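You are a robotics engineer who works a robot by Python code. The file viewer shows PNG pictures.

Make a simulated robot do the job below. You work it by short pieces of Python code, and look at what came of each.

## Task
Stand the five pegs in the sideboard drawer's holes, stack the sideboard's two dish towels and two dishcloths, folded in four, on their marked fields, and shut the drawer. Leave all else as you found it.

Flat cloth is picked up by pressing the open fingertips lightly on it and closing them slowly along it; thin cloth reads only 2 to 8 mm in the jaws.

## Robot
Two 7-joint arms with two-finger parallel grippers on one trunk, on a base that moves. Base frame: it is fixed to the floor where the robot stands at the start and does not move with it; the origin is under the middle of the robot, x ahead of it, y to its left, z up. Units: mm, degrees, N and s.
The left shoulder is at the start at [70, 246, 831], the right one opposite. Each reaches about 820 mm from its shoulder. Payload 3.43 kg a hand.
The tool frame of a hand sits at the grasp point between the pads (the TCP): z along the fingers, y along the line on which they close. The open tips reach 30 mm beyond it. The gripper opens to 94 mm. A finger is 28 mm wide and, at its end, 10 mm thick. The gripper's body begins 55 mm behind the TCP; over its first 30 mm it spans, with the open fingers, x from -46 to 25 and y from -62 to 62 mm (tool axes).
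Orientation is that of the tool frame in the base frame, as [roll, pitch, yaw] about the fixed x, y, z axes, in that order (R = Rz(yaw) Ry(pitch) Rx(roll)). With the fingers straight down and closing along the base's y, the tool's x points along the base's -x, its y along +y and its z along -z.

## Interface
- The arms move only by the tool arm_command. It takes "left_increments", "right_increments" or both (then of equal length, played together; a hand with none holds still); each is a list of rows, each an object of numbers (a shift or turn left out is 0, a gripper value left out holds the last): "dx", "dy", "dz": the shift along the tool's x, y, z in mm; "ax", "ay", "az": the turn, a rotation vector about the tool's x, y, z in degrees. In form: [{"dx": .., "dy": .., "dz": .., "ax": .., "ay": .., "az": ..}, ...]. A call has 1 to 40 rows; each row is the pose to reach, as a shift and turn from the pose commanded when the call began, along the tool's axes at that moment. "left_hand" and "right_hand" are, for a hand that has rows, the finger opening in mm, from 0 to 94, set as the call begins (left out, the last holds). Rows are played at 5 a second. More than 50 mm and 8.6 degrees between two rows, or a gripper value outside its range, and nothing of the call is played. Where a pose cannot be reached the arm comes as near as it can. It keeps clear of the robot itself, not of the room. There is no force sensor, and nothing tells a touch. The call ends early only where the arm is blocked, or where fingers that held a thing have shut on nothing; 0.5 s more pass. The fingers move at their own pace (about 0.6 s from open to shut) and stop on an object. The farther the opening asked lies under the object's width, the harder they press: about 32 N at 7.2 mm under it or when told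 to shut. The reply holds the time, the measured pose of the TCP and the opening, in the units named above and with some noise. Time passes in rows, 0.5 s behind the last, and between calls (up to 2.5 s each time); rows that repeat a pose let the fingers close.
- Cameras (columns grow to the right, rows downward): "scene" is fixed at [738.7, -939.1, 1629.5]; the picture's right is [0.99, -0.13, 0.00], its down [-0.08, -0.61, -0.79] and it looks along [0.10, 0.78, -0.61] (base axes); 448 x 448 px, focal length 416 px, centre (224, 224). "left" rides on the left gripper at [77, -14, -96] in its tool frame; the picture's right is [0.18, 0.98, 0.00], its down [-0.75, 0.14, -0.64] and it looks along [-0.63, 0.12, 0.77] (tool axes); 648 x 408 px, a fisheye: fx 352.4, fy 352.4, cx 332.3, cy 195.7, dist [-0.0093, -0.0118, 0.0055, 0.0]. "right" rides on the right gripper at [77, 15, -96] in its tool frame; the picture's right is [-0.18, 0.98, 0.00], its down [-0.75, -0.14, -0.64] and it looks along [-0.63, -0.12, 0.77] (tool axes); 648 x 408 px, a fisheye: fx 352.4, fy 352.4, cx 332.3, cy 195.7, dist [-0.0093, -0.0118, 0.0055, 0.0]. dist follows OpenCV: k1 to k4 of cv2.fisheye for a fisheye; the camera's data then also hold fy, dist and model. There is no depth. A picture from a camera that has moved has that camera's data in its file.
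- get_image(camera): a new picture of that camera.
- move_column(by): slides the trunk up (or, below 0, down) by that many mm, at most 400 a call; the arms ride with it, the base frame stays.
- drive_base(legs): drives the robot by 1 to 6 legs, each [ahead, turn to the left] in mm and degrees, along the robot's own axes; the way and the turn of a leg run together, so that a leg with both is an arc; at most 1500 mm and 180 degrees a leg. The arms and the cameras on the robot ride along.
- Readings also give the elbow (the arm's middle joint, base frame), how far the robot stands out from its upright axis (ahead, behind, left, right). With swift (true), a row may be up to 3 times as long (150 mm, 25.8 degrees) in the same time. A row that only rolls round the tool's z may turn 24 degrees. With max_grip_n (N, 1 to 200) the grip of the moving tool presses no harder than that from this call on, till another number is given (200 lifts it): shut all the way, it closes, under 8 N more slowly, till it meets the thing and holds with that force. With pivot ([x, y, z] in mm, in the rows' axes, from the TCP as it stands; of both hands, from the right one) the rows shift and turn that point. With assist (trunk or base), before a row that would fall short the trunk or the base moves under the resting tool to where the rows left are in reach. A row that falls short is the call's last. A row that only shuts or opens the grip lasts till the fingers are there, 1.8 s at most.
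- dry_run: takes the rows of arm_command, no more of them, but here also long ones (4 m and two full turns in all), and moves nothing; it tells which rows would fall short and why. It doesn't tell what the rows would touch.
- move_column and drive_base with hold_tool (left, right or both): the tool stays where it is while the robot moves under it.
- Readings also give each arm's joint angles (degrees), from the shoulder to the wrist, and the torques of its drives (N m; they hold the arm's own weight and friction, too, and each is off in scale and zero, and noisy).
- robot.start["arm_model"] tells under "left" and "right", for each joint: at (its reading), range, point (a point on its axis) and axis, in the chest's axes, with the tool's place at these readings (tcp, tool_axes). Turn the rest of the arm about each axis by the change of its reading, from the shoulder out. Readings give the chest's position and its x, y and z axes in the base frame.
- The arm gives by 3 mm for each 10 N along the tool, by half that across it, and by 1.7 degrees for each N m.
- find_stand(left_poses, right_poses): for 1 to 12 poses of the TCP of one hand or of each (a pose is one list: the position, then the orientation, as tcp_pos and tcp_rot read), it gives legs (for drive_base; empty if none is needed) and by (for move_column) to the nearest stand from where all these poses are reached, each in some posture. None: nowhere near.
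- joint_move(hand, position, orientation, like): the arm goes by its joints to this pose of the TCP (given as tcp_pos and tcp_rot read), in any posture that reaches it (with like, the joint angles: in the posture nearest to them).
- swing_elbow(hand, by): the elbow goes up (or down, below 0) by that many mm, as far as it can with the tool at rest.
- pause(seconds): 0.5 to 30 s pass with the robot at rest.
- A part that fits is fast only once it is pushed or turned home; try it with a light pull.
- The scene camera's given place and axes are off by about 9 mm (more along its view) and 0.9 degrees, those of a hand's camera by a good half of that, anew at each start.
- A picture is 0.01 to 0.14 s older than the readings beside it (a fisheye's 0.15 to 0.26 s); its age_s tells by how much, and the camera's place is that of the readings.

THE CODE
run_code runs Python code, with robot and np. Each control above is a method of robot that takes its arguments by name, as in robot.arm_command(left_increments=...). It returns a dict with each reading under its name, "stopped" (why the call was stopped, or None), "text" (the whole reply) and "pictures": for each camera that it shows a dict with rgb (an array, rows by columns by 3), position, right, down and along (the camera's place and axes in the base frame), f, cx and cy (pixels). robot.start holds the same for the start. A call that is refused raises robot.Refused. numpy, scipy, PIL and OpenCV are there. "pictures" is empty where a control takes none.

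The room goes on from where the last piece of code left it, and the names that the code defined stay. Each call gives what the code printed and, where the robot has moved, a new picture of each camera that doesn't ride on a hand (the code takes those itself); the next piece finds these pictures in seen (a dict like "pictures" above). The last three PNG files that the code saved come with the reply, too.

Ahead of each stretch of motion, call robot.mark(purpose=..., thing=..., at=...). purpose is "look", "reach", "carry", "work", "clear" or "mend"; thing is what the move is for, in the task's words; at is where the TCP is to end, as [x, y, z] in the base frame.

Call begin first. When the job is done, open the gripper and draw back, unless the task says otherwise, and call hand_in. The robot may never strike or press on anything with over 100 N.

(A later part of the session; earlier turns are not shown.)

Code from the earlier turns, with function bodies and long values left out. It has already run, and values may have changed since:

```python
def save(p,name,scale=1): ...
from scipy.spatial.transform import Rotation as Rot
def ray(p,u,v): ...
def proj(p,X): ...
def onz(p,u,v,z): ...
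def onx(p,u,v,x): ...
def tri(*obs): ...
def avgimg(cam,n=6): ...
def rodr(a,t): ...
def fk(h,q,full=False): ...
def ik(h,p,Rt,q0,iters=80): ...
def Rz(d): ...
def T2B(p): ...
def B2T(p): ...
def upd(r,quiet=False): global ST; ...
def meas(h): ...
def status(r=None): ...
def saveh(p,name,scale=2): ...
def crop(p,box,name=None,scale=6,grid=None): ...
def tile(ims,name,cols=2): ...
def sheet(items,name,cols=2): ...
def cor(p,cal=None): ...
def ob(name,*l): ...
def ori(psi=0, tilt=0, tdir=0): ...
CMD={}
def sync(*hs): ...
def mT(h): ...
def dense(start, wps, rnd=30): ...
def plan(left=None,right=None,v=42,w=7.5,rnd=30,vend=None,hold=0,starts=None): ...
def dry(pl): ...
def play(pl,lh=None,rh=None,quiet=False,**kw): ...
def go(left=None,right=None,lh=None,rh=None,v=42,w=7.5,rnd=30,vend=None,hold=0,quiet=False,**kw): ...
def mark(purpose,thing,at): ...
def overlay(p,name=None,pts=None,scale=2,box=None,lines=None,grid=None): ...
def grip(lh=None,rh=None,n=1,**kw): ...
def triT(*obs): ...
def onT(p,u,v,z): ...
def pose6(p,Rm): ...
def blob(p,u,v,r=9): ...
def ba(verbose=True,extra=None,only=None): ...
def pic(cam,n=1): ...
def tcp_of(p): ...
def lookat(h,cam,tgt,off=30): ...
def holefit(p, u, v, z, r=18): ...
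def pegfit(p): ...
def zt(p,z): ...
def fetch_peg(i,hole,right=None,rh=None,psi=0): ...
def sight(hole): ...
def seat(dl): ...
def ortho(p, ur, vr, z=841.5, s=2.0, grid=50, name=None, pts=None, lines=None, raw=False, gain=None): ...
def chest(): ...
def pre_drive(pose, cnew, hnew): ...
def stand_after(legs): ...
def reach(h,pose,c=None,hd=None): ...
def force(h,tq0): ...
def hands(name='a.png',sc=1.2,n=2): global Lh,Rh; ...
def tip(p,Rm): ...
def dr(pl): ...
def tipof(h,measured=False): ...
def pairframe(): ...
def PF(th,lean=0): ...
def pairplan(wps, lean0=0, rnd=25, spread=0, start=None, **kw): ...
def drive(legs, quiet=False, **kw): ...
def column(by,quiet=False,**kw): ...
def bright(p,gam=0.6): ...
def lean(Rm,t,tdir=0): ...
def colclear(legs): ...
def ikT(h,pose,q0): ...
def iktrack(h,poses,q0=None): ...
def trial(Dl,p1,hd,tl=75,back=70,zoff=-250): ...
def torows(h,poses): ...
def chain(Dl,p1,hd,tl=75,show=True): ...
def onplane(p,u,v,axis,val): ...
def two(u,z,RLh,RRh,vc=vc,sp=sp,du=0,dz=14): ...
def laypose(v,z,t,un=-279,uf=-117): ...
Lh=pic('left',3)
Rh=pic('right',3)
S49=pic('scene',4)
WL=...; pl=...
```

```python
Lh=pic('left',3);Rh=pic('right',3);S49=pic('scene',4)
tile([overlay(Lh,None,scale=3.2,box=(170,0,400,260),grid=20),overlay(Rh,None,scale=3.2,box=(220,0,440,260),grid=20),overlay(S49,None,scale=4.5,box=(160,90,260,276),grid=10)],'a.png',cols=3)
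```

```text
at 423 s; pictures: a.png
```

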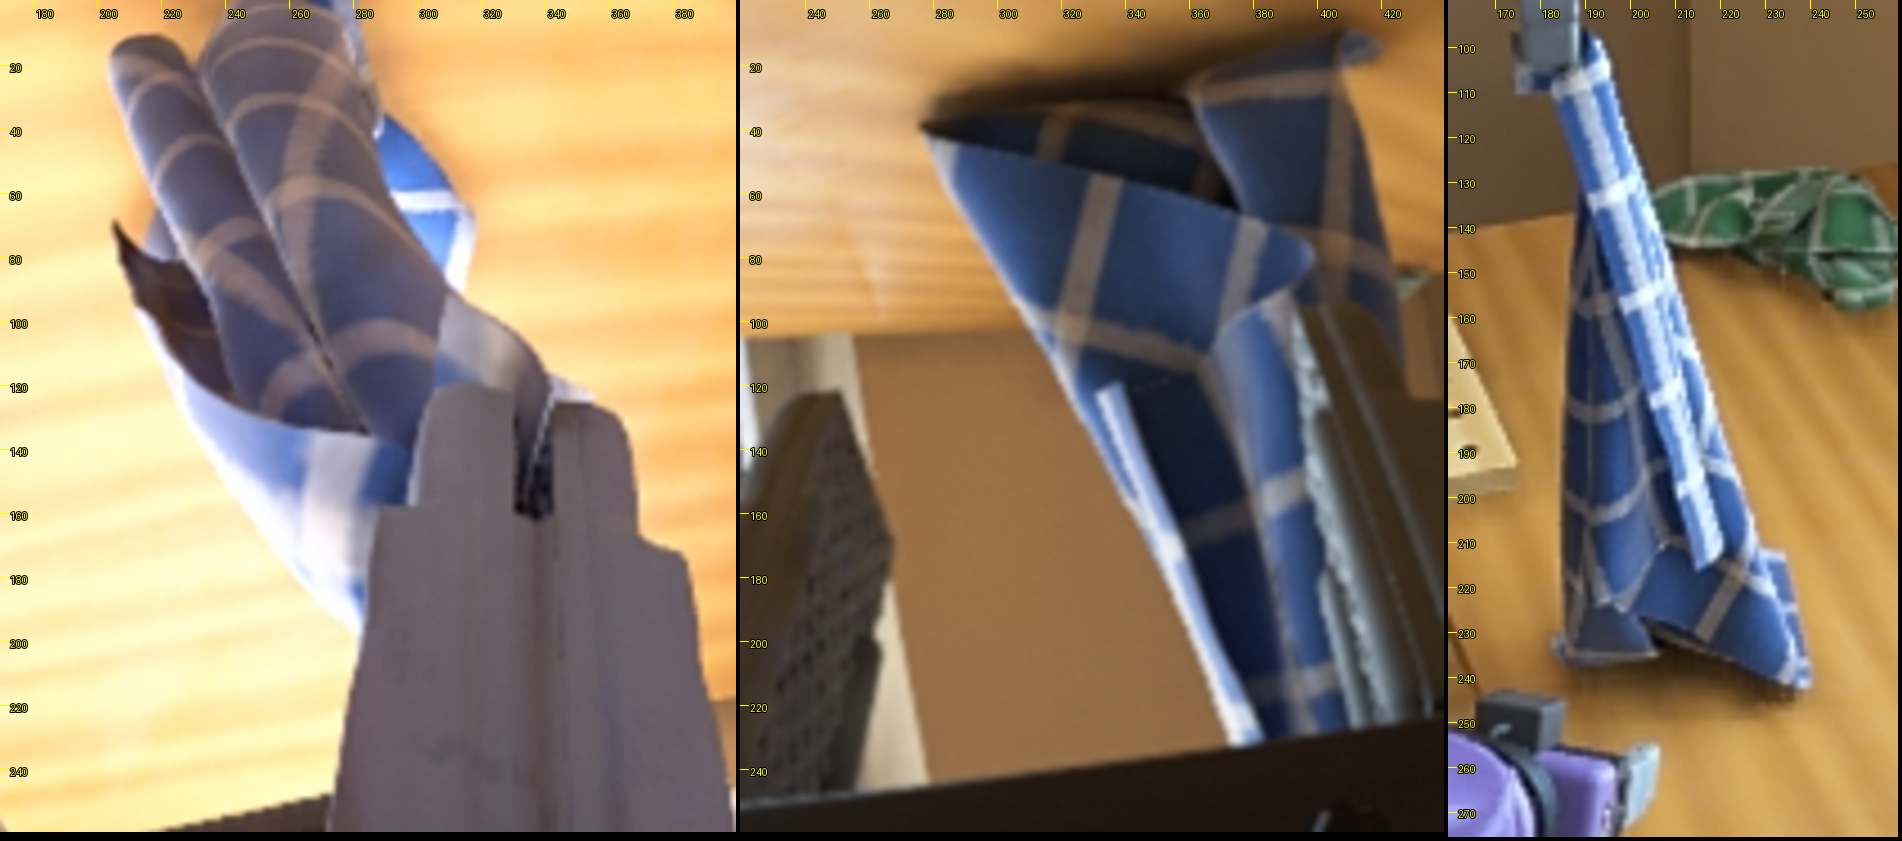

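```python
print('K3',triT((Lh,205,68),(Rh,331,122),(S49,214.5,216)))
print('s5',triT((Lh,213,95),(Rh,350,171),(S49,210,198)))
print('s4',triT((Rh,372,232),(S49,204,180)))
print('hem',triT((Rh,339,118),(S49,220,213)),triT((Rh,365,110),(S49,207,210)),triT((Rh,399,80),(S49,198,225)))
tile([overlay(Rh,None,scale=7,box=(300,80,420,230),grid=10),overlay(S49,None,scale=12,box=(185,160,245,247),grid=10)],'a.png')
```

```text
K3 (array([ 121.1, -255.4,  962.1]), [2.8, 4.8, 2.3])
s5 (array([ 122.3, -242.6, 1016.3]), [10.9, 1.4, 11.1])
s4 (array([  95.6, -253.7, 1077.4]), [2.7, 2.7])
hem (array([ 138.3, -233.8,  955.7]), [4.2, 4.2]) (array([ 113.1, -211.2,  953.3]), [0.8, 0.8]) (array([  70.5, -225.3,  928.3]), [10.8, 10.8])
at 423 s; pictures: a.png
```

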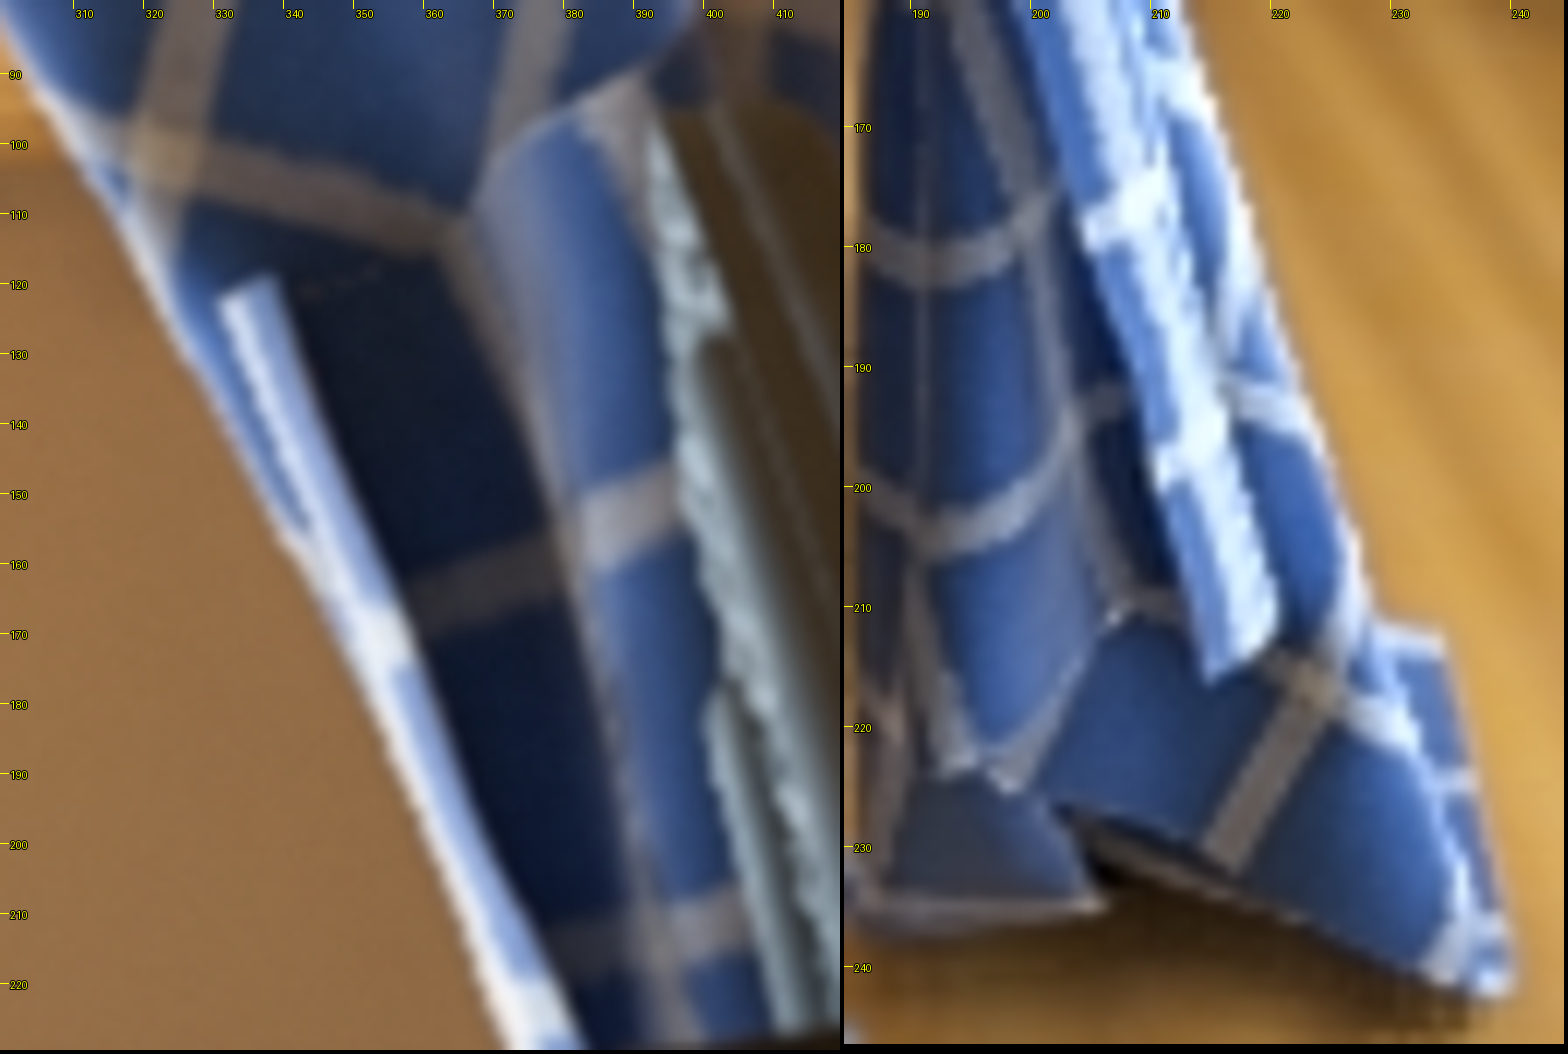

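```python
print('K3',triT((Lh,205,68),(Rh,338,118.5),(S49,214.5,216.5)))
print('s5',triT((Rh,358,170),(S49,210.3,199)),triT((Lh,210,90),(Rh,358,170)))
print('s4',triT((Rh,381,224),(S49,204.5,179)))
print('bend',triT((Rh,331,122),(S49,220.5,212)))
print('inner',triT((Rh,378,160),(S49,203.5,194)),triT((Rh,390,152),(S49,195,204)))
```

```text
K3 (array([ 119.5, -253.4,  960.1]), [0.4, 0.3, 0.5])
s5 (array([ 110.1, -247.1, 1014.5]), [0.6, 0.6]) (array([ 121.1, -241.6, 1017.8]), [6.6, 6.6])
s4 (array([  98.3, -238.4, 1072.6]), [1.0, 1.0])
bend (array([ 140.6, -240.3,  960.5]), [0.6, 0.6])
inner (array([ 104.3, -213.6, 1009.3]), [1.4, 1.4]) (array([  72.5, -239.3, 1001.7]), [1.4, 1.4])
at 423 s; pictures: none, as the robot has not moved
```

```python
RG=ori(50,70,50)@Rz(-10)
a_=np.array([.643,.766,0]);n_=np.array([.766,-.643,0])
G=-87*a_+254*n_+[0,0,984]
sync('right')
pl=plan(right=[tip(G-85*RG[:,2],RG),tip(G,RG)],v=30,w=6,rnd=25,vend=6)
mark('mend','blue towel corner',G-30*RG[:,2])
if dr(pl):
    play(pl,rh=36)
    Lh=pic('left',2);Rh=pic('right',2);S49=pic('scene',3)
    tile([overlay(Lh,None,scale=4,box=(130,0,300,180),grid=20),overlay(Rh,None,scale=3.2,box=(220,0,440,230),grid=20),overlay(S49,None,scale=7,box=(170,160,260,262),grid=10)],'a.png',cols=2)
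```

```text
11 rows: every row is in reach
left T [  70.  -177.3 1282.3] z [0.04, 0.25, -0.97] y [0.25, 0.94, 0.25] gap 2.6 q [143, -11, 61, 67, 4, -118, 84]
right T [ 121.6 -251.4  994.8] z [0.6, 0.72, -0.35] y [-0.79, 0.59, -0.16] gap 36.3 q [35, 71, 114, 122, 36, 6, -167]
t 427.6 chest T [-367.7 -115.8 1253.9] hd 1.39
rows 11 err {'right': array([1.1, 0.2, 0.5])} {'right': np.float64(0.2)}
at 428 s; pictures: scene, a.png
```

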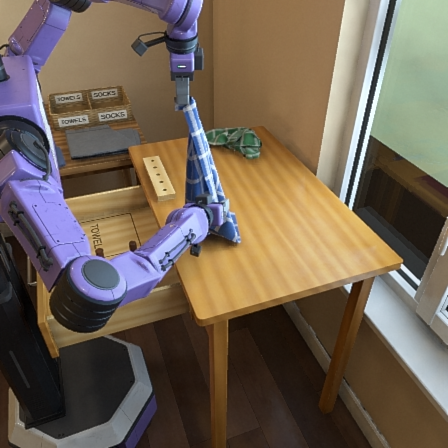

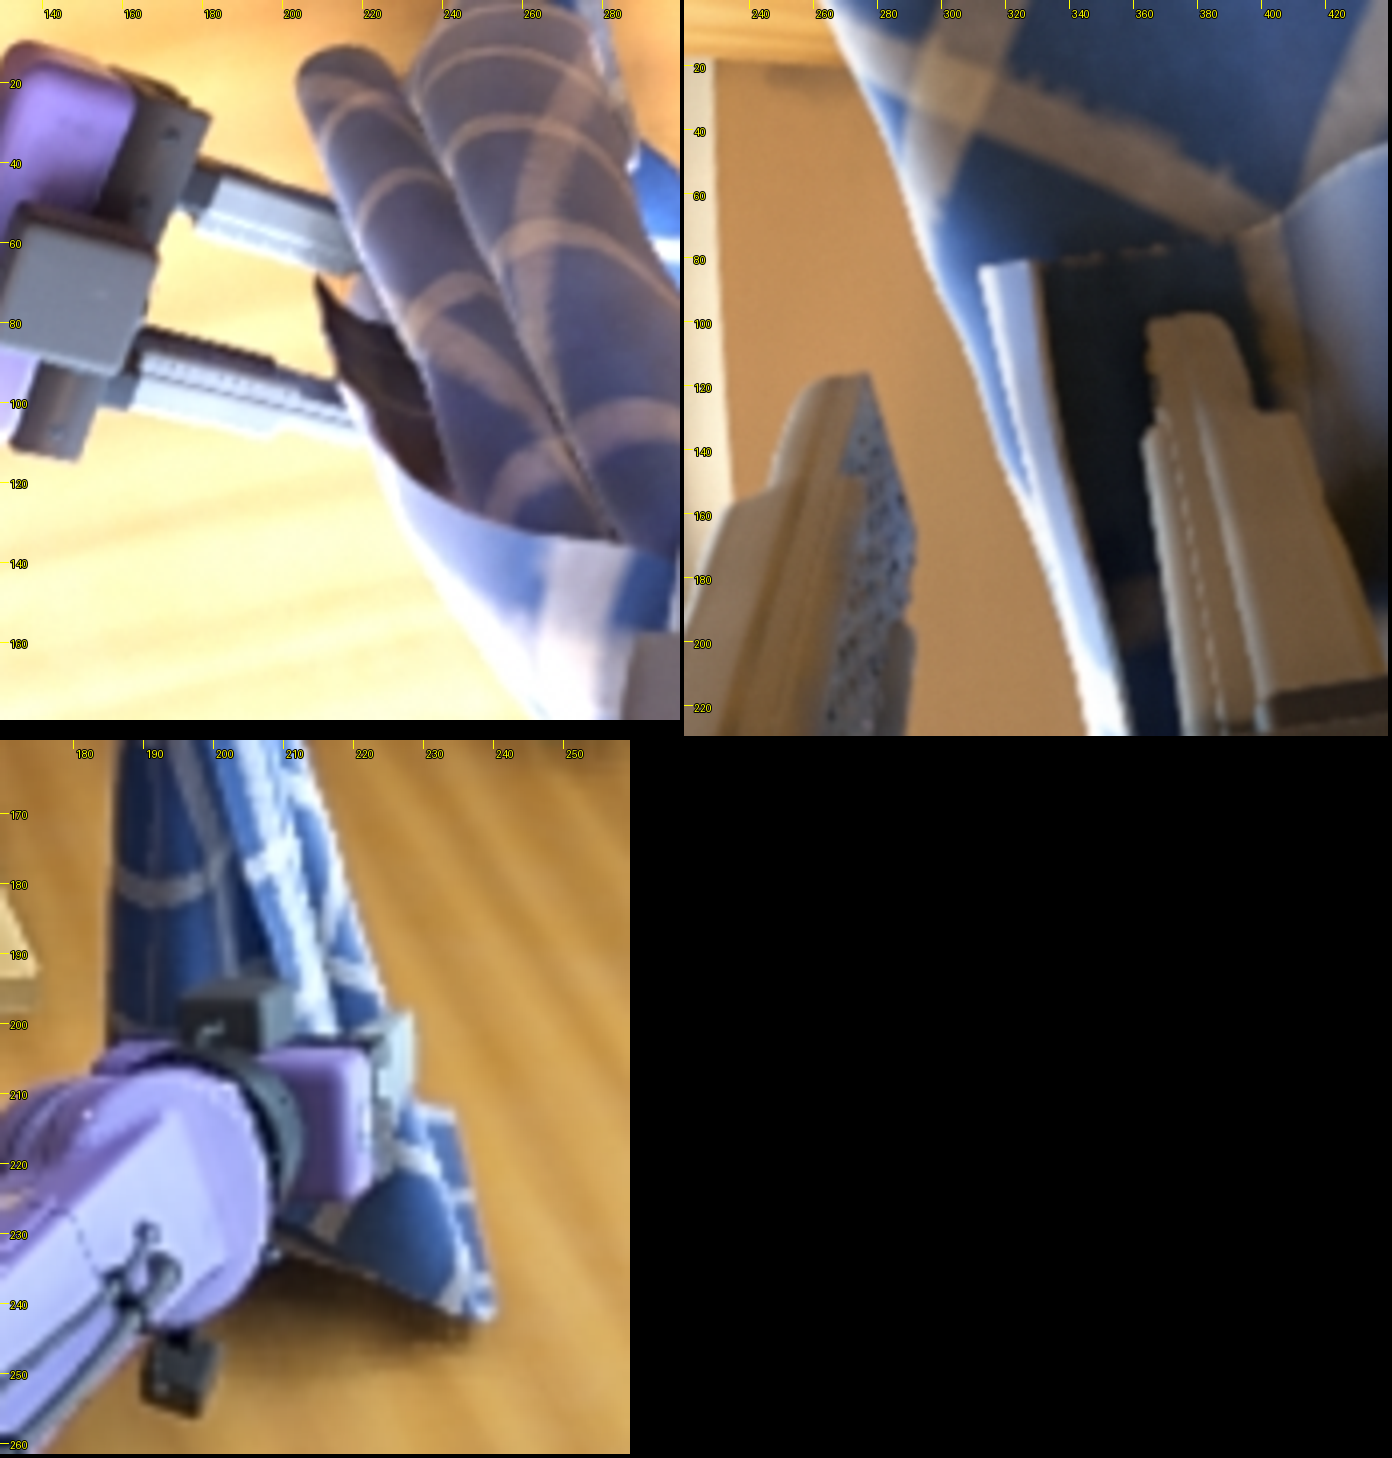

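```python
grip(rh=0,n=1,max_grip_n=200)
Rh=pic('right',2);overlay(Rh,'a.png',scale=3.2,box=(220,0,440,230),grid=20)
vc=-180;sp=149
def two(u,z,RLh,RRh,vc=None,sp=None,du=0,dz=30):
    vc=globals()['vc'] if vc is None else vc;sp=globals()['sp'] if sp is None else sp
    return tip([u,vc+sp,z-dz],RLh),tip([u+du,vc-sp,z],RRh)
e1=two(-20,1340,ori(-90,22,0),ori(90,22,5));e2=two(-55,1320,ori(-90,18,0),ori(90,18,5));e3=two(-55,1266,ori(-90,16,0),ori(90,18,5))
WL=[tip([70,-130,1300],ori(-45,16,40)),tip([40,-70,1320],ori(-75,20,10)),e1[0],e2[0],e3[0]]
WR=[tip([120,-290,1090],ori(65,58,55)),tip([60,-330,1240],ori(82,35,35)),e1[1],e2[1],e3[1]]
pl=plan(left=WL,right=WR,v=32,w=6.5,rnd=25,vend=6,hold=1)
print([round(np.linalg.norm((a[0]+30*a[1][:,2])-(b[0]+30*b[1][:,2]))) for a,b in zip(pl['left'],pl['right'])])
print(iktrack('right',pl['right'])[::3]);ok=dr(pl)
```

```text
left T [  69.8 -177.4 1282.5] z [0.04, 0.25, -0.97] y [0.25, 0.94, 0.25] gap 2.6 q [143, -11, 61, 67, 4, -118, 84]
right T [ 120.8 -251.7  994.5] z [0.6, 0.72, -0.35] y [-0.79, 0.59, -0.16] gap 5.5 q [34, 72, 114, 122, 36, 6, -167]
t 428.4 chest T [-367.8 -115.9 1253.8] hd 1.4
rows 1 err {'right': array([ 0.3, -0.2,  0.2])} {'right': np.float64(0.28)}
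[282, 277, 272, 269, 267, 265, 260, 258, 259, 263, 268, 273, 278, 285, 294, 300, 300, 300, 300, 300, 300]
[([41, 74, 109, 123, 39, 6, -169], 0), ([147, 65, 8, 129, 65, -8, -162], 0), ([168, 8, -14, 134, 94, -50, -140], 0), ([168, -21, -30, 127, 99, -84, -122], 47), ([168, -21, -36, 109, 85, -106, -101], 111), ([168, -21, -37, 93, 84, -133, -77], 157), ([168, -21, -35, 110, 75, -114, -97], 161)]
21 rows: right hand would fall short: row 9, 10, 11, 12, 13, 14, 15, 16, 17, 18, 19, 20, 21 (row 9: the arm would meet the robot's body; short by 27.0 mm and 5.0 degrees; another posture of the arm reaches the last pose; with assist the robot looks for a place from which the rows are in reach)
at 429 s; pictures: scene, a.png
```

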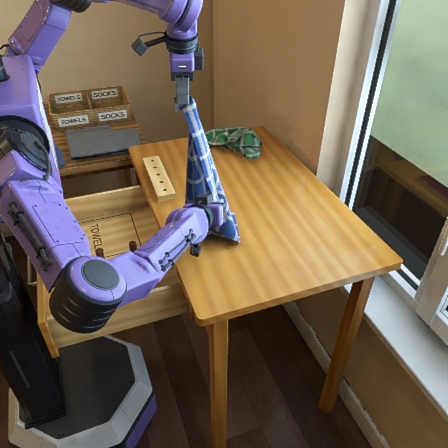

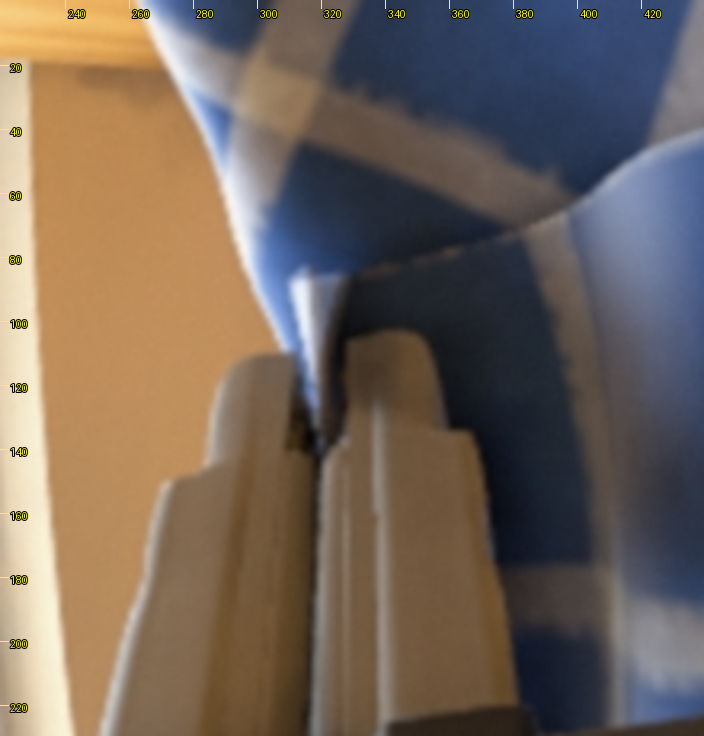

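```python
for first in[tip([125,-265,1020],ori(80,70,80)),tip([135,-270,1010],ori(90,68,90)),tip([125,-265,1030],ori(75,78,75))]:
    WL=[tip([70,-155,1275],ori(-28,15,60)),tip([65,-115,1305],ori(-52,17,35)),tip([40,-70,1320],ori(-75,20,10)),e1[0],e2[0],e3[0]]
    WR=[first,tip([115,-305,1130],ori(88,48,75)),tip([60,-335,1250],ori(90,28,40)),e1[1],e2[1],e3[1]]
    pl=plan(left=WL,right=WR,v=32,w=6.5,rnd=20,vend=6,hold=1)
    print([round(np.linalg.norm((a[0]+30*a[1][:,2])-(b[0]+30*b[1][:,2]))) for a,b in zip(pl['left'],pl['right'])])
    print(iktrack('right',pl['right'])[::3]);ok=dr(pl)
    if ok: break
```

```text
[285, 284, 283, 283, 281, 275, 268, 264, 262, 260, 260, 263, 268, 274, 279, 285, 293, 300, 300, 300, 300, 300, 300]
[([56, 74, 92, 121, 46, -1, -169], 0), ([114, 65, 33, 111, 29, -35, -121], 0), ([143, 61, 15, 113, 14, -44, -98], 0), ([168, 66, 14, 121, -22, -54, -54], 0), ([168, 75, 40, 127, -37, -85, -17], 0), ([168, 69, 59, 127, -22, -110, 3], 0), ([168, 68, 68, 131, -6, -126, 19], 0), ([165, 72, 67, 139, -13, -121, 19], 0)]
23 rows: every row is in reach
at 431 s; pictures: scene
```

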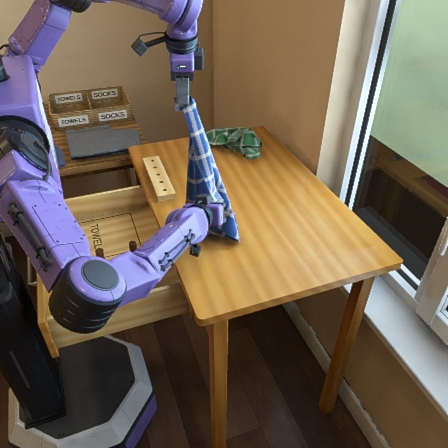

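```python
mark('mend','blue towel',e3[0][0])
play(pl)
Lh=pic('left',2);Rh=pic('right',2);S50=pic('scene',3)
tile([overlay(Lh,None,scale=1.5),overlay(Rh,None,scale=1.5)],'b.png')
overlay(S50,'a.png',None,scale=3.5,box=(90,60,230,310),grid=20)
```

```text
left T [ -62.7  -31.5 1264.3] z [0.27, 0.01, -0.96] y [0.96, 0.0, 0.27] gap 2.6 q [136, 40, 90, 131, -24, -110, 34]
right T [ -64.4 -329.8 1294.3] z [0.31, 0.03, -0.95] y [-0.95, 0.01, -0.31] gap 5.5 q [151, 73, 82, 139, -12, -126, 24]
t 436.6 chest T [-367.7 -115.9 1253.9] hd 1.39
rows 23 err {'left': array([ 0.6, -0.5, -0.5]), 'right': array([-0.2,  0.1, -0.2])} {'left': np.float64(0.66), 'right': np.float64(0.16)}
at 437 s; pictures: scene, b.png, a.png
```

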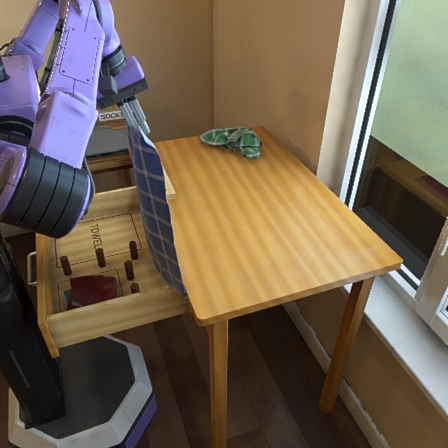

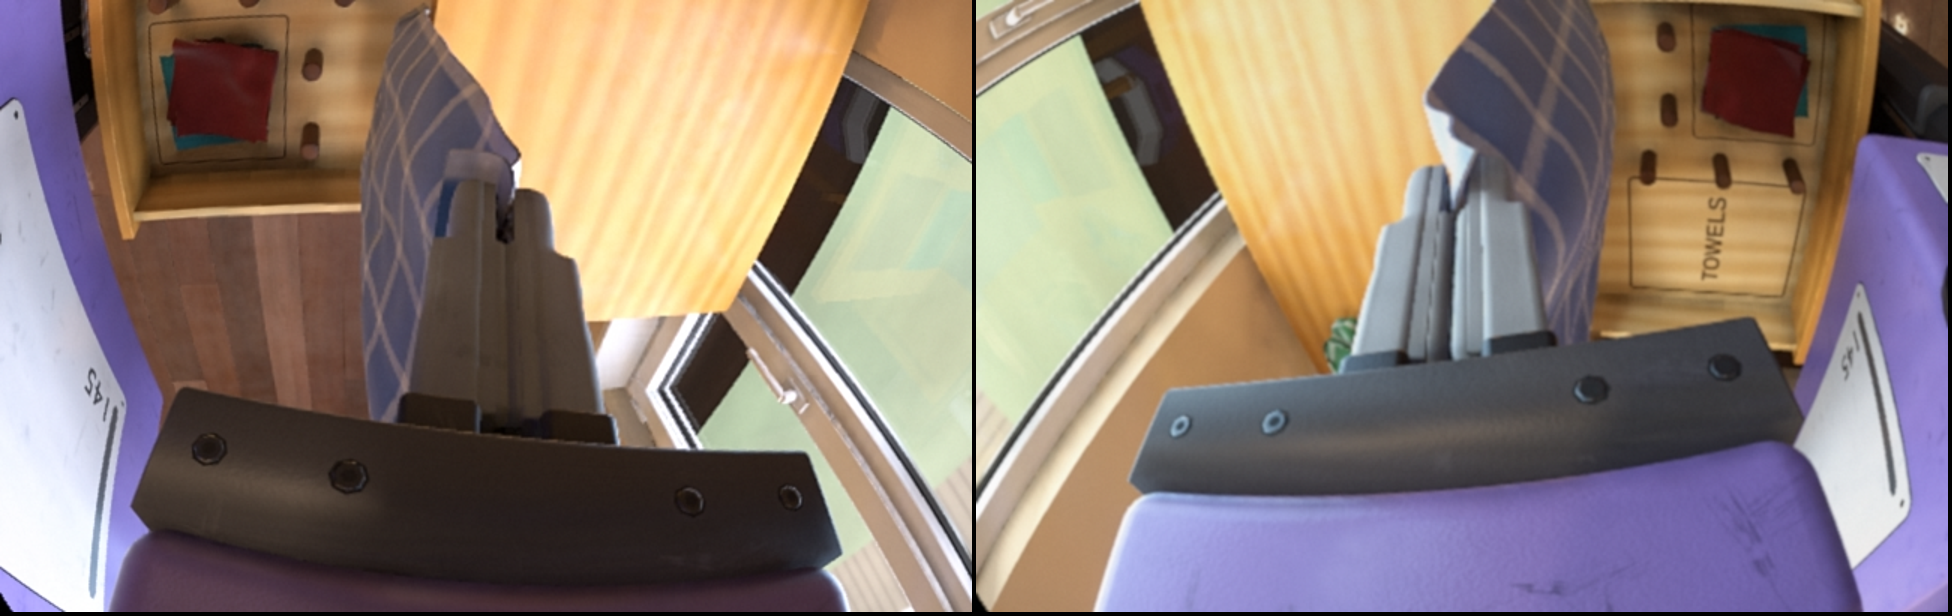

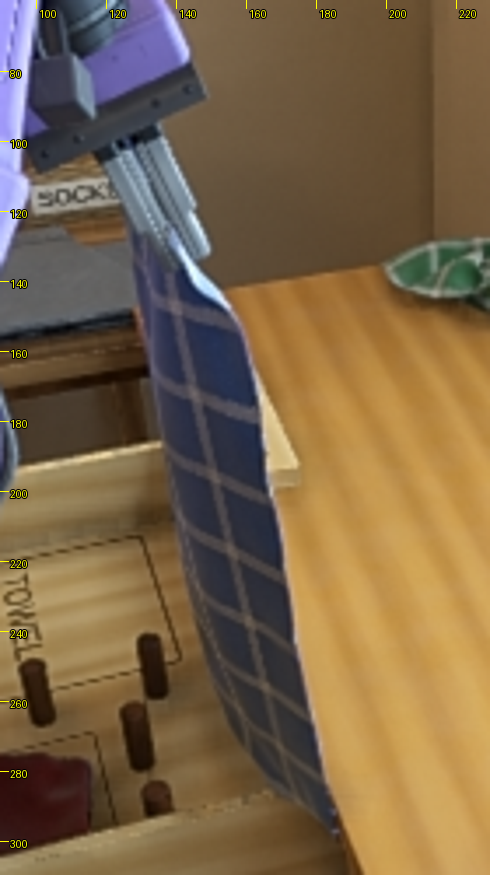

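```python
W=[two(95,1258,ori(-90,20,-5),ori(90,25,5),sp=151),two(346,1063,ori(-90,28,-5),ori(90,30,0),sp=151,vc=-185)]
pl=plan(left=[w[0] for w in W],right=[w[1] for w in W],v=24,w=6,rnd=25,vend=8)
mark('work','blue towel',W[-1][0][0])
if dr(pl):
    play(pl)
    Rh=pic('right',3);Lh=pic('left',3);S41=pic('scene',4)
    tile([ortho(p,(-40,360),(-400,80),z=842,s=1.35,grid=50) for p in(S41,Lh,Rh)],'a.png',cols=3)
    tile([overlay(Lh,None,scale=1.5),overlay(Rh,None,scale=1.5)],'b.png')
```

```text
22 rows: every row is in reach
left T [ 332.1  -30.5 1058.2] z [0.46, -0.03, -0.88] y [0.89, 0.01, 0.46] gap 2.6 q [91, 15, 84, 60, -84, -76, -20]
right T [ 331.2 -336.4 1089.5] z [0.5, -0.0, -0.87] y [-0.87, 0.0, -0.5] gap 5.5 q [100, 39, 75, 76, -82, -71, -26]
t 441.7 chest T [-367.7 -115.5 1253.2] hd 1.39
rows 22 err {'left': array([ 0.1,  2.3, -1.3]), 'right': array([ 0.2, -0.4,  0.5])} {'left': np.float64(0.59), 'right': np.float64(0.24)}
at 442 s; pictures: scene, a.png, b.png
```

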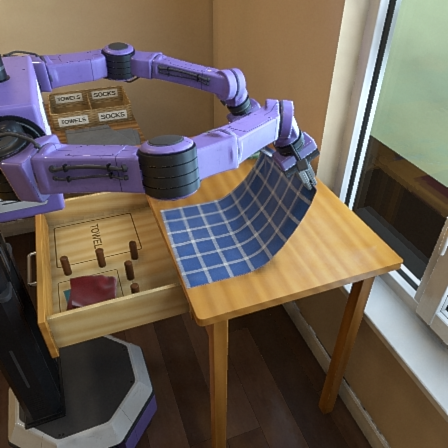

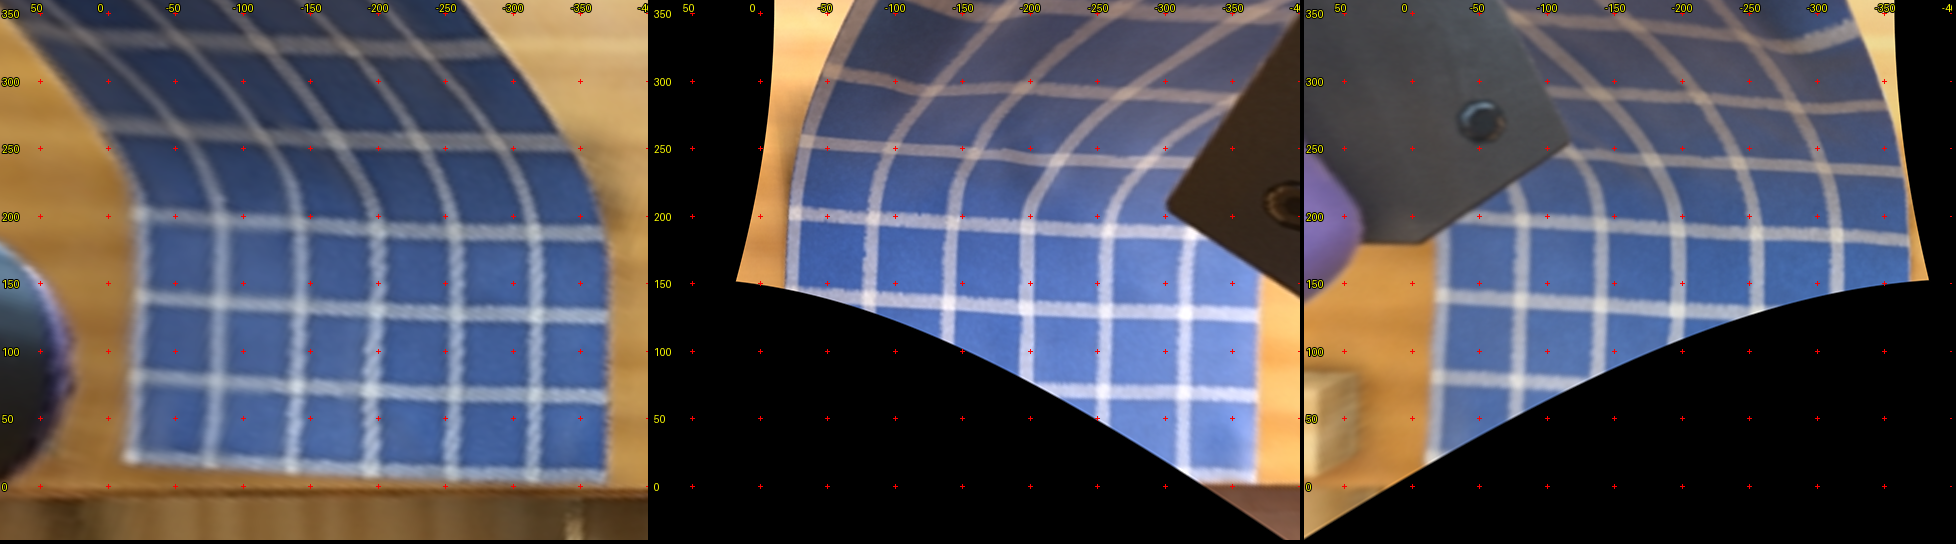

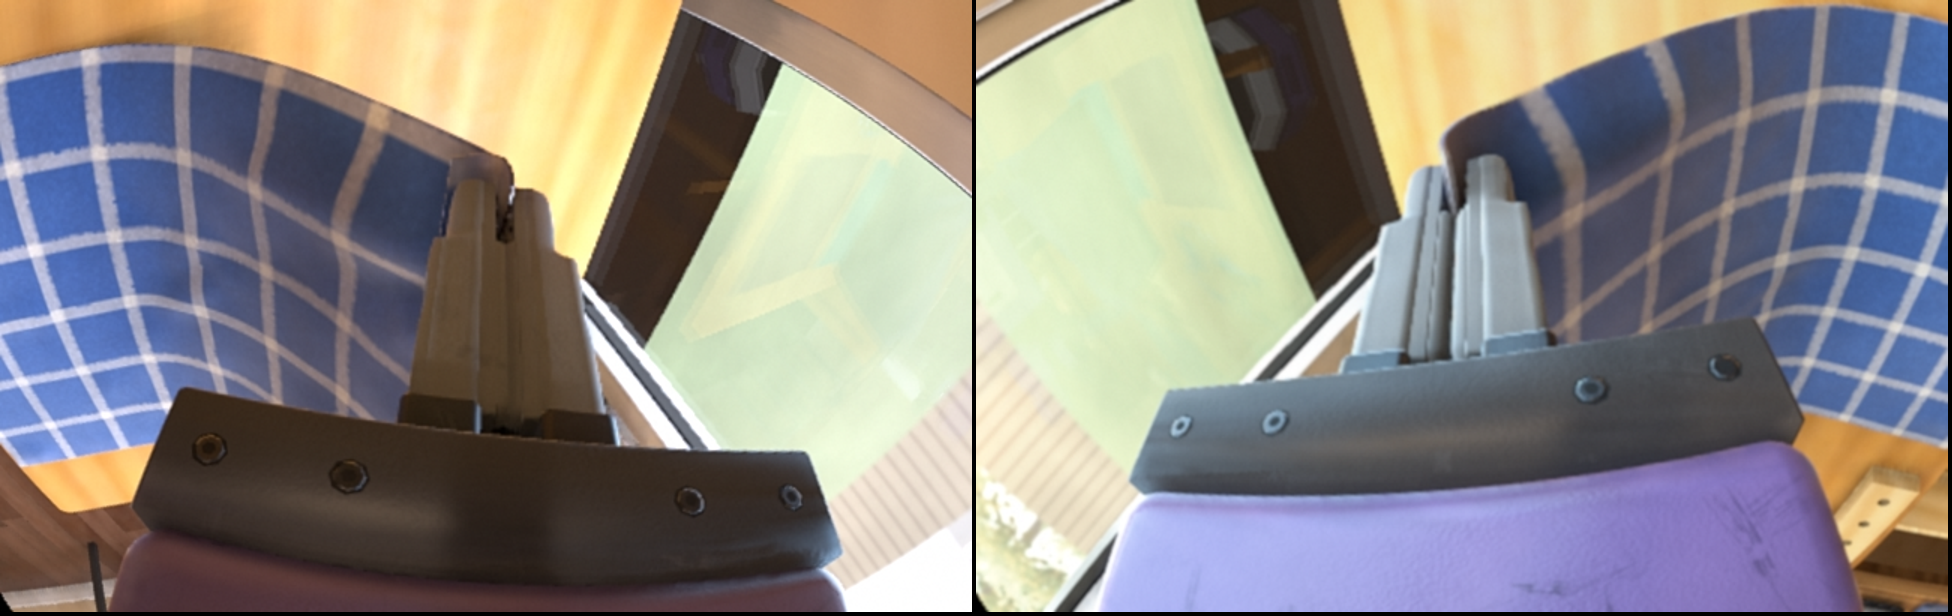

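```python
q=cor(Lh)
print('#3 on E1',proj(q,T2B([202,-24,842])))
pL,RLm=mT('left');tl=tipof('left',True)
# walk along E1 with 60 mm between stripes
def ray(p,u,v):
    a=np.array(onT(p,u,v,842));b=np.array(onT(p,u,v,1000));return a,(b-a)/np.linalg.norm(b-a)
P=np.array([202,-24,842.])
for px in[(123,35),(183,48),(253,73)]:
    a,d=ray(Lh,*px);w=a-P;b=w@d;disc=b*b-(w@w-60**2);t=-b+np.sqrt(max(disc,0));P=a+t*d;print(px,P.round(),RLm.T@(P-tl))
# flap corner and ridge in the tool frame
def ontool(p,h,u,v,axis,val):
    a,d=ray(p,u,v);t0=tipof(h,True);Rm=mT(h)[1];a=Rm.T@(a-t0);d=Rm.T@d;return a+d*(val-a[axis])/d[axis]
print([ontool(Lh,'left',303,105,2,z).round() for z in(0,5,10)],[ontool(Lh,'left',340,107,2,z).round() for z in(0,5)])
overlay(Lh,'a.png',scale=6,box=(220,50,400,190),grid=10)
```

```text
#3 on E1 [59.  35.6]
Traceback (most recent call last):
  File "code2", line 28, in onz
    o,d=ray(p,u,v); return o+d*(z-o[2])/d[2]
        ~~~^^^^^^^
  File "code177", line 6, in ray
    a=np.array(onT(p,u,v,842));b=np.array(onT(p,u,v,1000));return a,(b-a)/np.linalg.norm(b-a)
               ~~~^^^^^^^^^^^
  File "code14", line 4, in onT
    def onT(p,u,v,z): return B2T(onz(cor(p),u,v,z))
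                                     ~~~^^^
  File "code7", line 29, in cor
    U,_,Vt=np.linalg.svd(A);A=U@Vt
           ~~~~~~~~~~~~~^^^
RecursionError: maximum recursion depth exceeded
at 442 s; pictures: none, as the robot has not moved
```

```python
import linecache
src=''.join(linecache.getlines('code2'))
exec(src[src.index('def ray'):src.index('def proj')])
print(onT(Lh,59,35.6,842))
def rayT(p,u,v):
    o,d=ray(cor(p),u,v);a=B2T(o);return a,B2T(o+d)-a
pL,RLm=mT('left');tl=tipof('left',True)
Pq=np.array([202,-24,842.])
for px in[(123,35),(183,48),(253,73)]:
    a,d=rayT(Lh,*px);w=a-Pq;b=w@d;disc=b*b-(w@w-60**2);t=-b-np.sqrt(max(disc,0));Pq=a+t*d;print(px,Pq.round(),RLm.T@(Pq-tl))
def ontool(p,h,u,v,axis,val):
    a,d=rayT(p,u,v);t0=tipof(h,True);Rm=mT(h)[1];a=Rm.T@(a-t0);d=Rm.T@d;return a+d*(val-a[axis])/d[axis]
print([ontool(Lh,'left',303,105,2,z).round() for z in(0,5,10)],[ontool(Lh,'left',340,107,2,z).round() for z in(0,5)])
overlay(Lh,'a.png',scale=6,box=(220,50,400,190),grid=10)
```

```text
[202. -24. 842.]
(123, 35) [258. -27. 863.] [   8.6 -156.2  108.7]
(183, 48) [301. -29. 905.] [  5.9 -98.9  91.3]
(253, 73) [336. -30. 953.] [  3.5 -45.2  64.6]
[array([ 19., -14.,   0.]), array([ 16., -14.,   5.]), array([ 14., -14.,  10.])] [array([20.,  0.,  0.]), array([18.,  1.,  5.])]
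at 442 s; pictures: a.png
```

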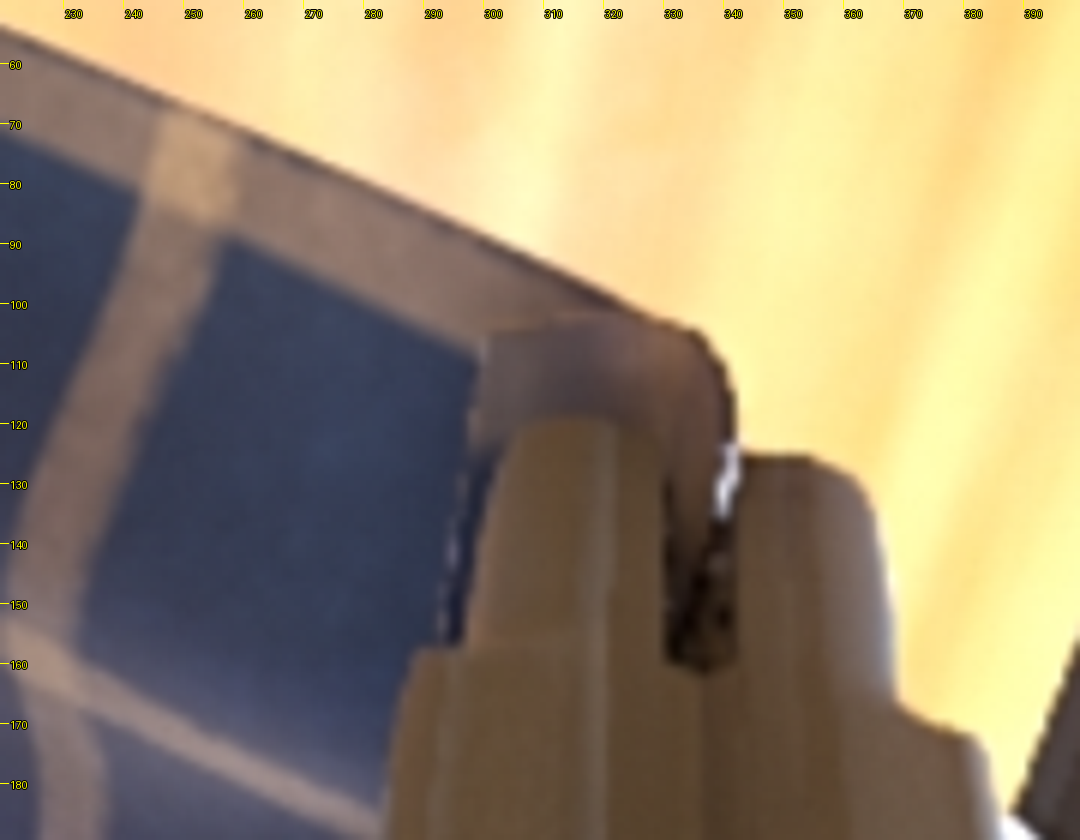

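```python
def RRl(t,th): return ori(87.6,t,-2.4)@Rot.from_euler('y',th,degrees=True).as_matrix()
WL=[tip([275,-35,1032],ori(-91,22,-4)),tip([188,-34,995],ori(-92,15,-3)),tip([122,-33,928],ori(-92,9,-2)),tip([81,-32,872],ori(-92.4,4,-2)),tip([69,-31.5,851],ori(-92.4,2,-2))]
WR=[tip([262,-342,1062],RRl(32,3)),tip([168,-345,1018],RRl(38,7)),tip([95,-346,944],RRl(43,11)),tip([49,-346.5,882],RRl(46,14)),tip([35,-346.5,860],RRl(47,15))]
pl=plan(left=WL,right=WR,v=26,w=6,rnd=30,vend=6)
mark('work','blue towel',WL[-1][0])
if dr(pl):
    play(pl)
    Rh=pic('right',2);Lh=pic('left',2);S42=pic('scene',4)
    tile([overlay(Lh,None,scale=1.5),overlay(Rh,None,scale=1.5)],'a.png')
    tile([ortho(S42,(-40,330),(-420,50),z=845,s=2.0,grid=50),ortho(Lh,(-40,330),(-420,50),z=845,s=2.0,grid=50)],'b.png')
```

```text
18 rows: every row is in reach
left T [ 68.  -29.7 880.7] z [0.03, 0.0, -1.0] y [1.0, -0.04, 0.03] gap 2.9 q [80, 30, 72, 102, -83, -81, 6]
right T [  14.1 -337.2  879.3] z [0.7, -0.29, -0.66] y [-0.68, 0.03, -0.73] gap 5.5 q [75, 51, 49, 131, -141, -111, 64]
t 445.8 chest T [-367.8 -115.6 1253.5] hd 1.4
rows 18 err {'left': array([ 0. ,  1.8, -0.3]), 'right': array([-0. ,  0.6, -0.5])} {'left': np.float64(0.23), 'right': np.float64(0.35)}
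at 446 s; pictures: scene, a.png, b.png
```

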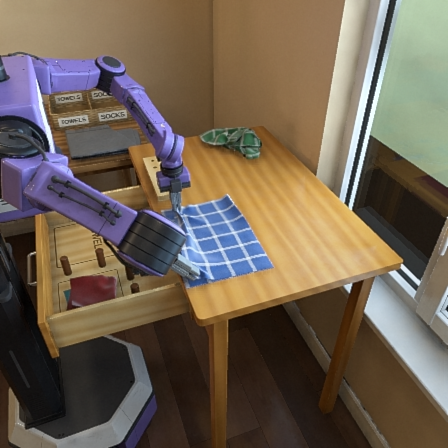

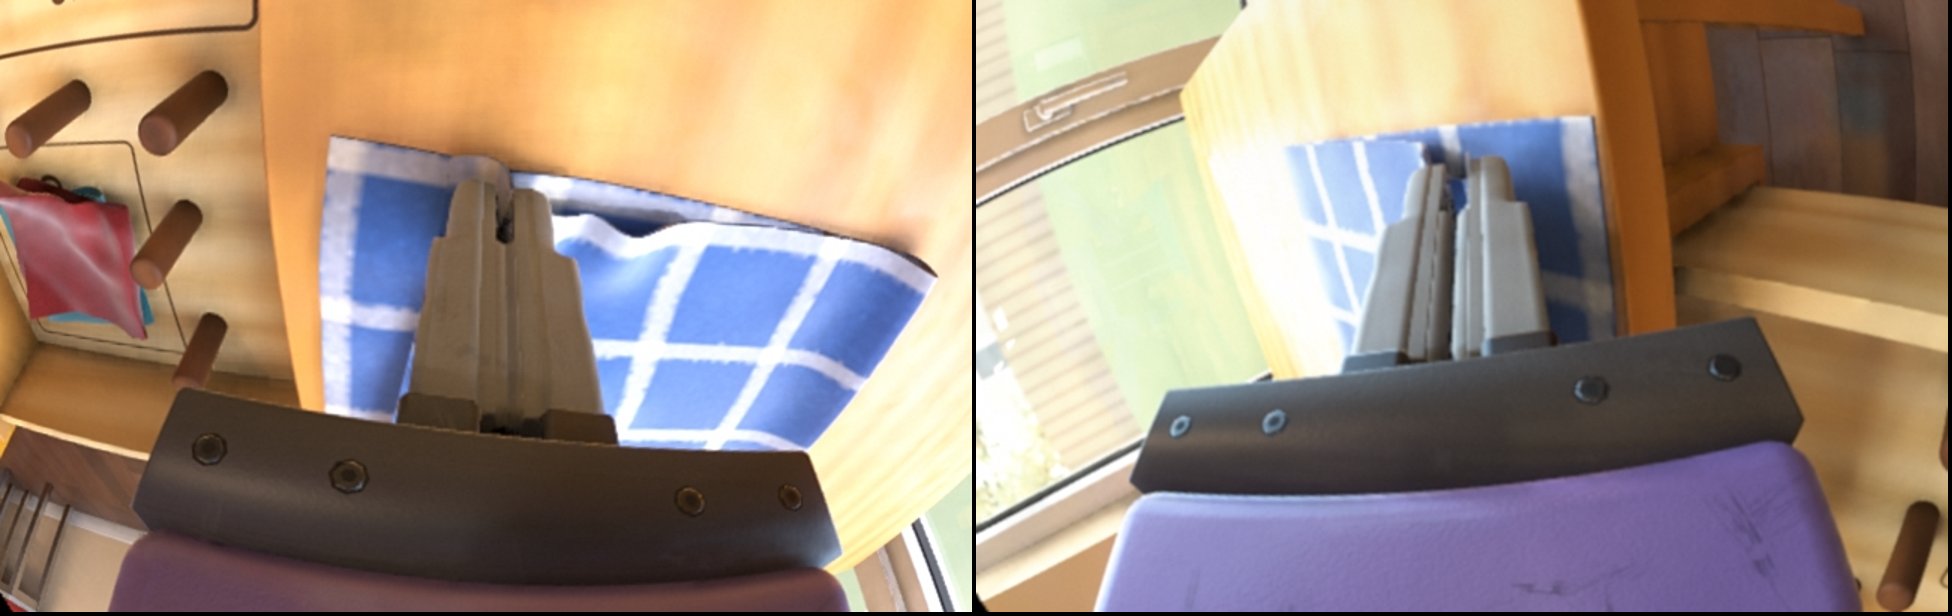

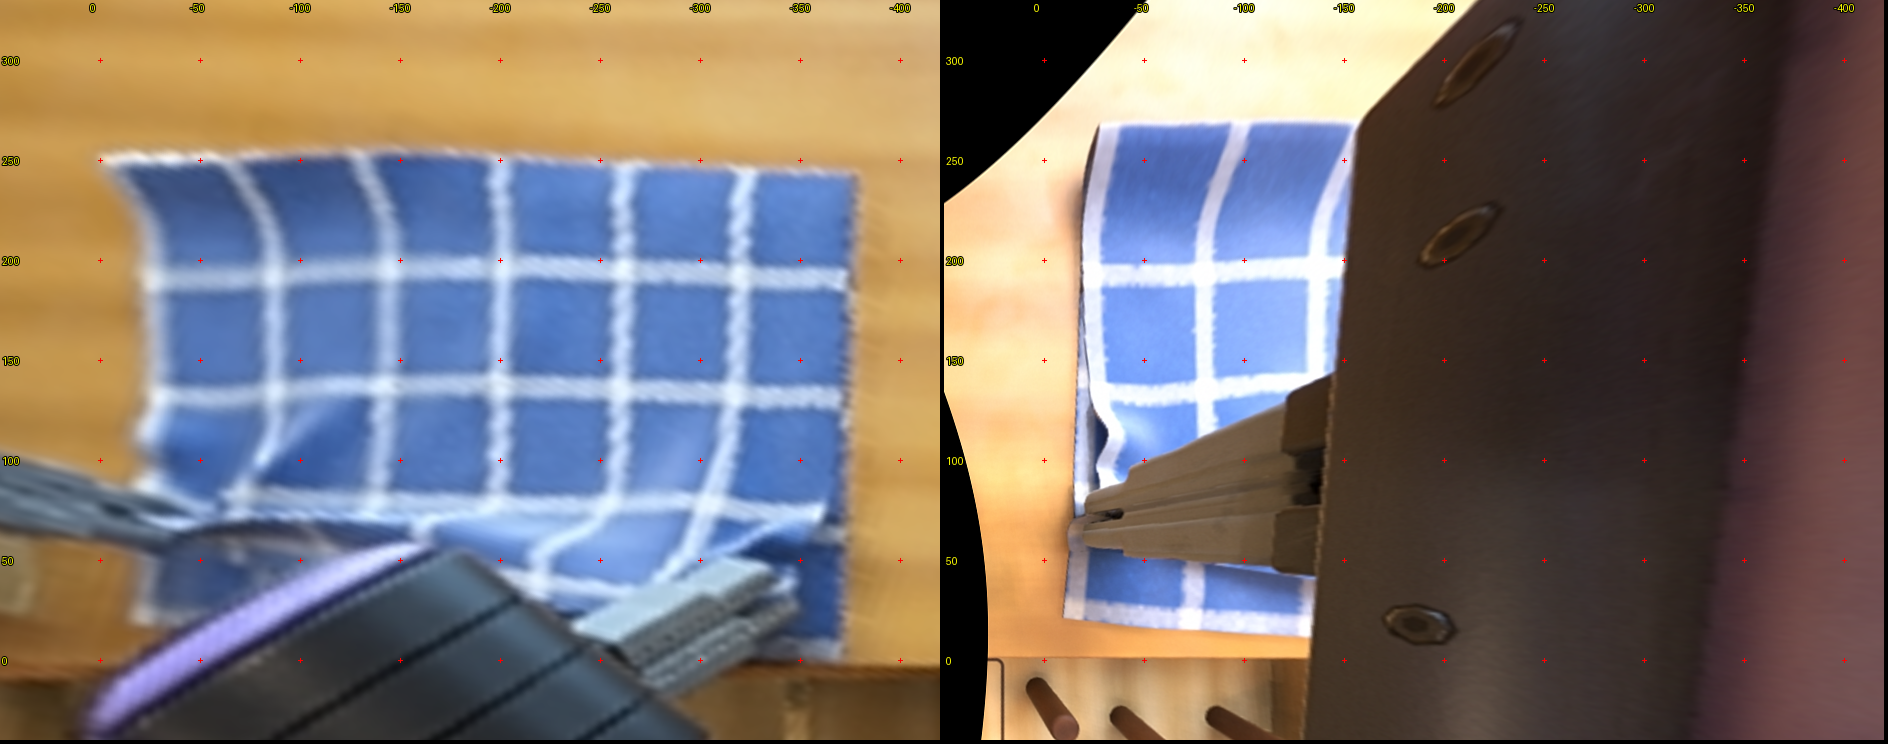

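```python
RN=ori(-2.4,0,0);RF=ori(177.6,0,0);RLc=CMD['left'][1]
WL=[tip([48,-31,853],RLc),tip([40,-45,915],ori(-80,0,0)),tip([45,-150,935],ori(-25,0,0)),tip([45,-191,915],RN)]
WR=[tip([2,-335,882],RRl(35,10)),tip([27,-320,935],ori(100,20,-10)),tip([200,-225,945],ori(160,4,0)),tip([208,-198,915],RF)]
pl=plan(left=WL,right=WR,v=34,w=8,rnd=12,vend=10)
pl={h:[CMD[h]]*2+pl[h] for h in pl}
mark('clear','blue towel',WR[-1][0])
if dr(pl):
    play(pl,lh=44,rh=20)
    Rh=pic('right',3);Lh=pic('left',3);S43=pic('scene',4)
    tile([ortho(p,(-30,300),(-410,30),z=845,s=1.45,grid=50) for p in(S43,Lh,Rh)],'a.png',cols=3)
    tile([overlay(Lh,None,scale=1.5),overlay(Rh,None,scale=1.5)],'b.png')
```

```text
20 rows: every row is in reach
left T [  45.3 -190.1  943.2] z [-0.0, 0.01, -1.0] y [0.04, 1.0, 0.01] gap 44.0 q [92, 1, 68, 88, -63, -82, 106]
right T [ 208.7 -199.1  945.4] z [0.0, 0.0, -1.0] y [-0.04, -1.0, -0.0] gap 20.5 q [87, 22, 74, 73, -62, -87, -100]
t 450.6 chest T [-367.6 -116.  1253.2] hd 1.4
rows 20 err {'left': array([ 0.3,  0.9, -1.8]), 'right': array([ 0.7, -1.1,  0.4])} {'left': np.float64(0.62), 'right': np.float64(0.1)}
at 451 s; pictures: scene, a.png, b.png
```

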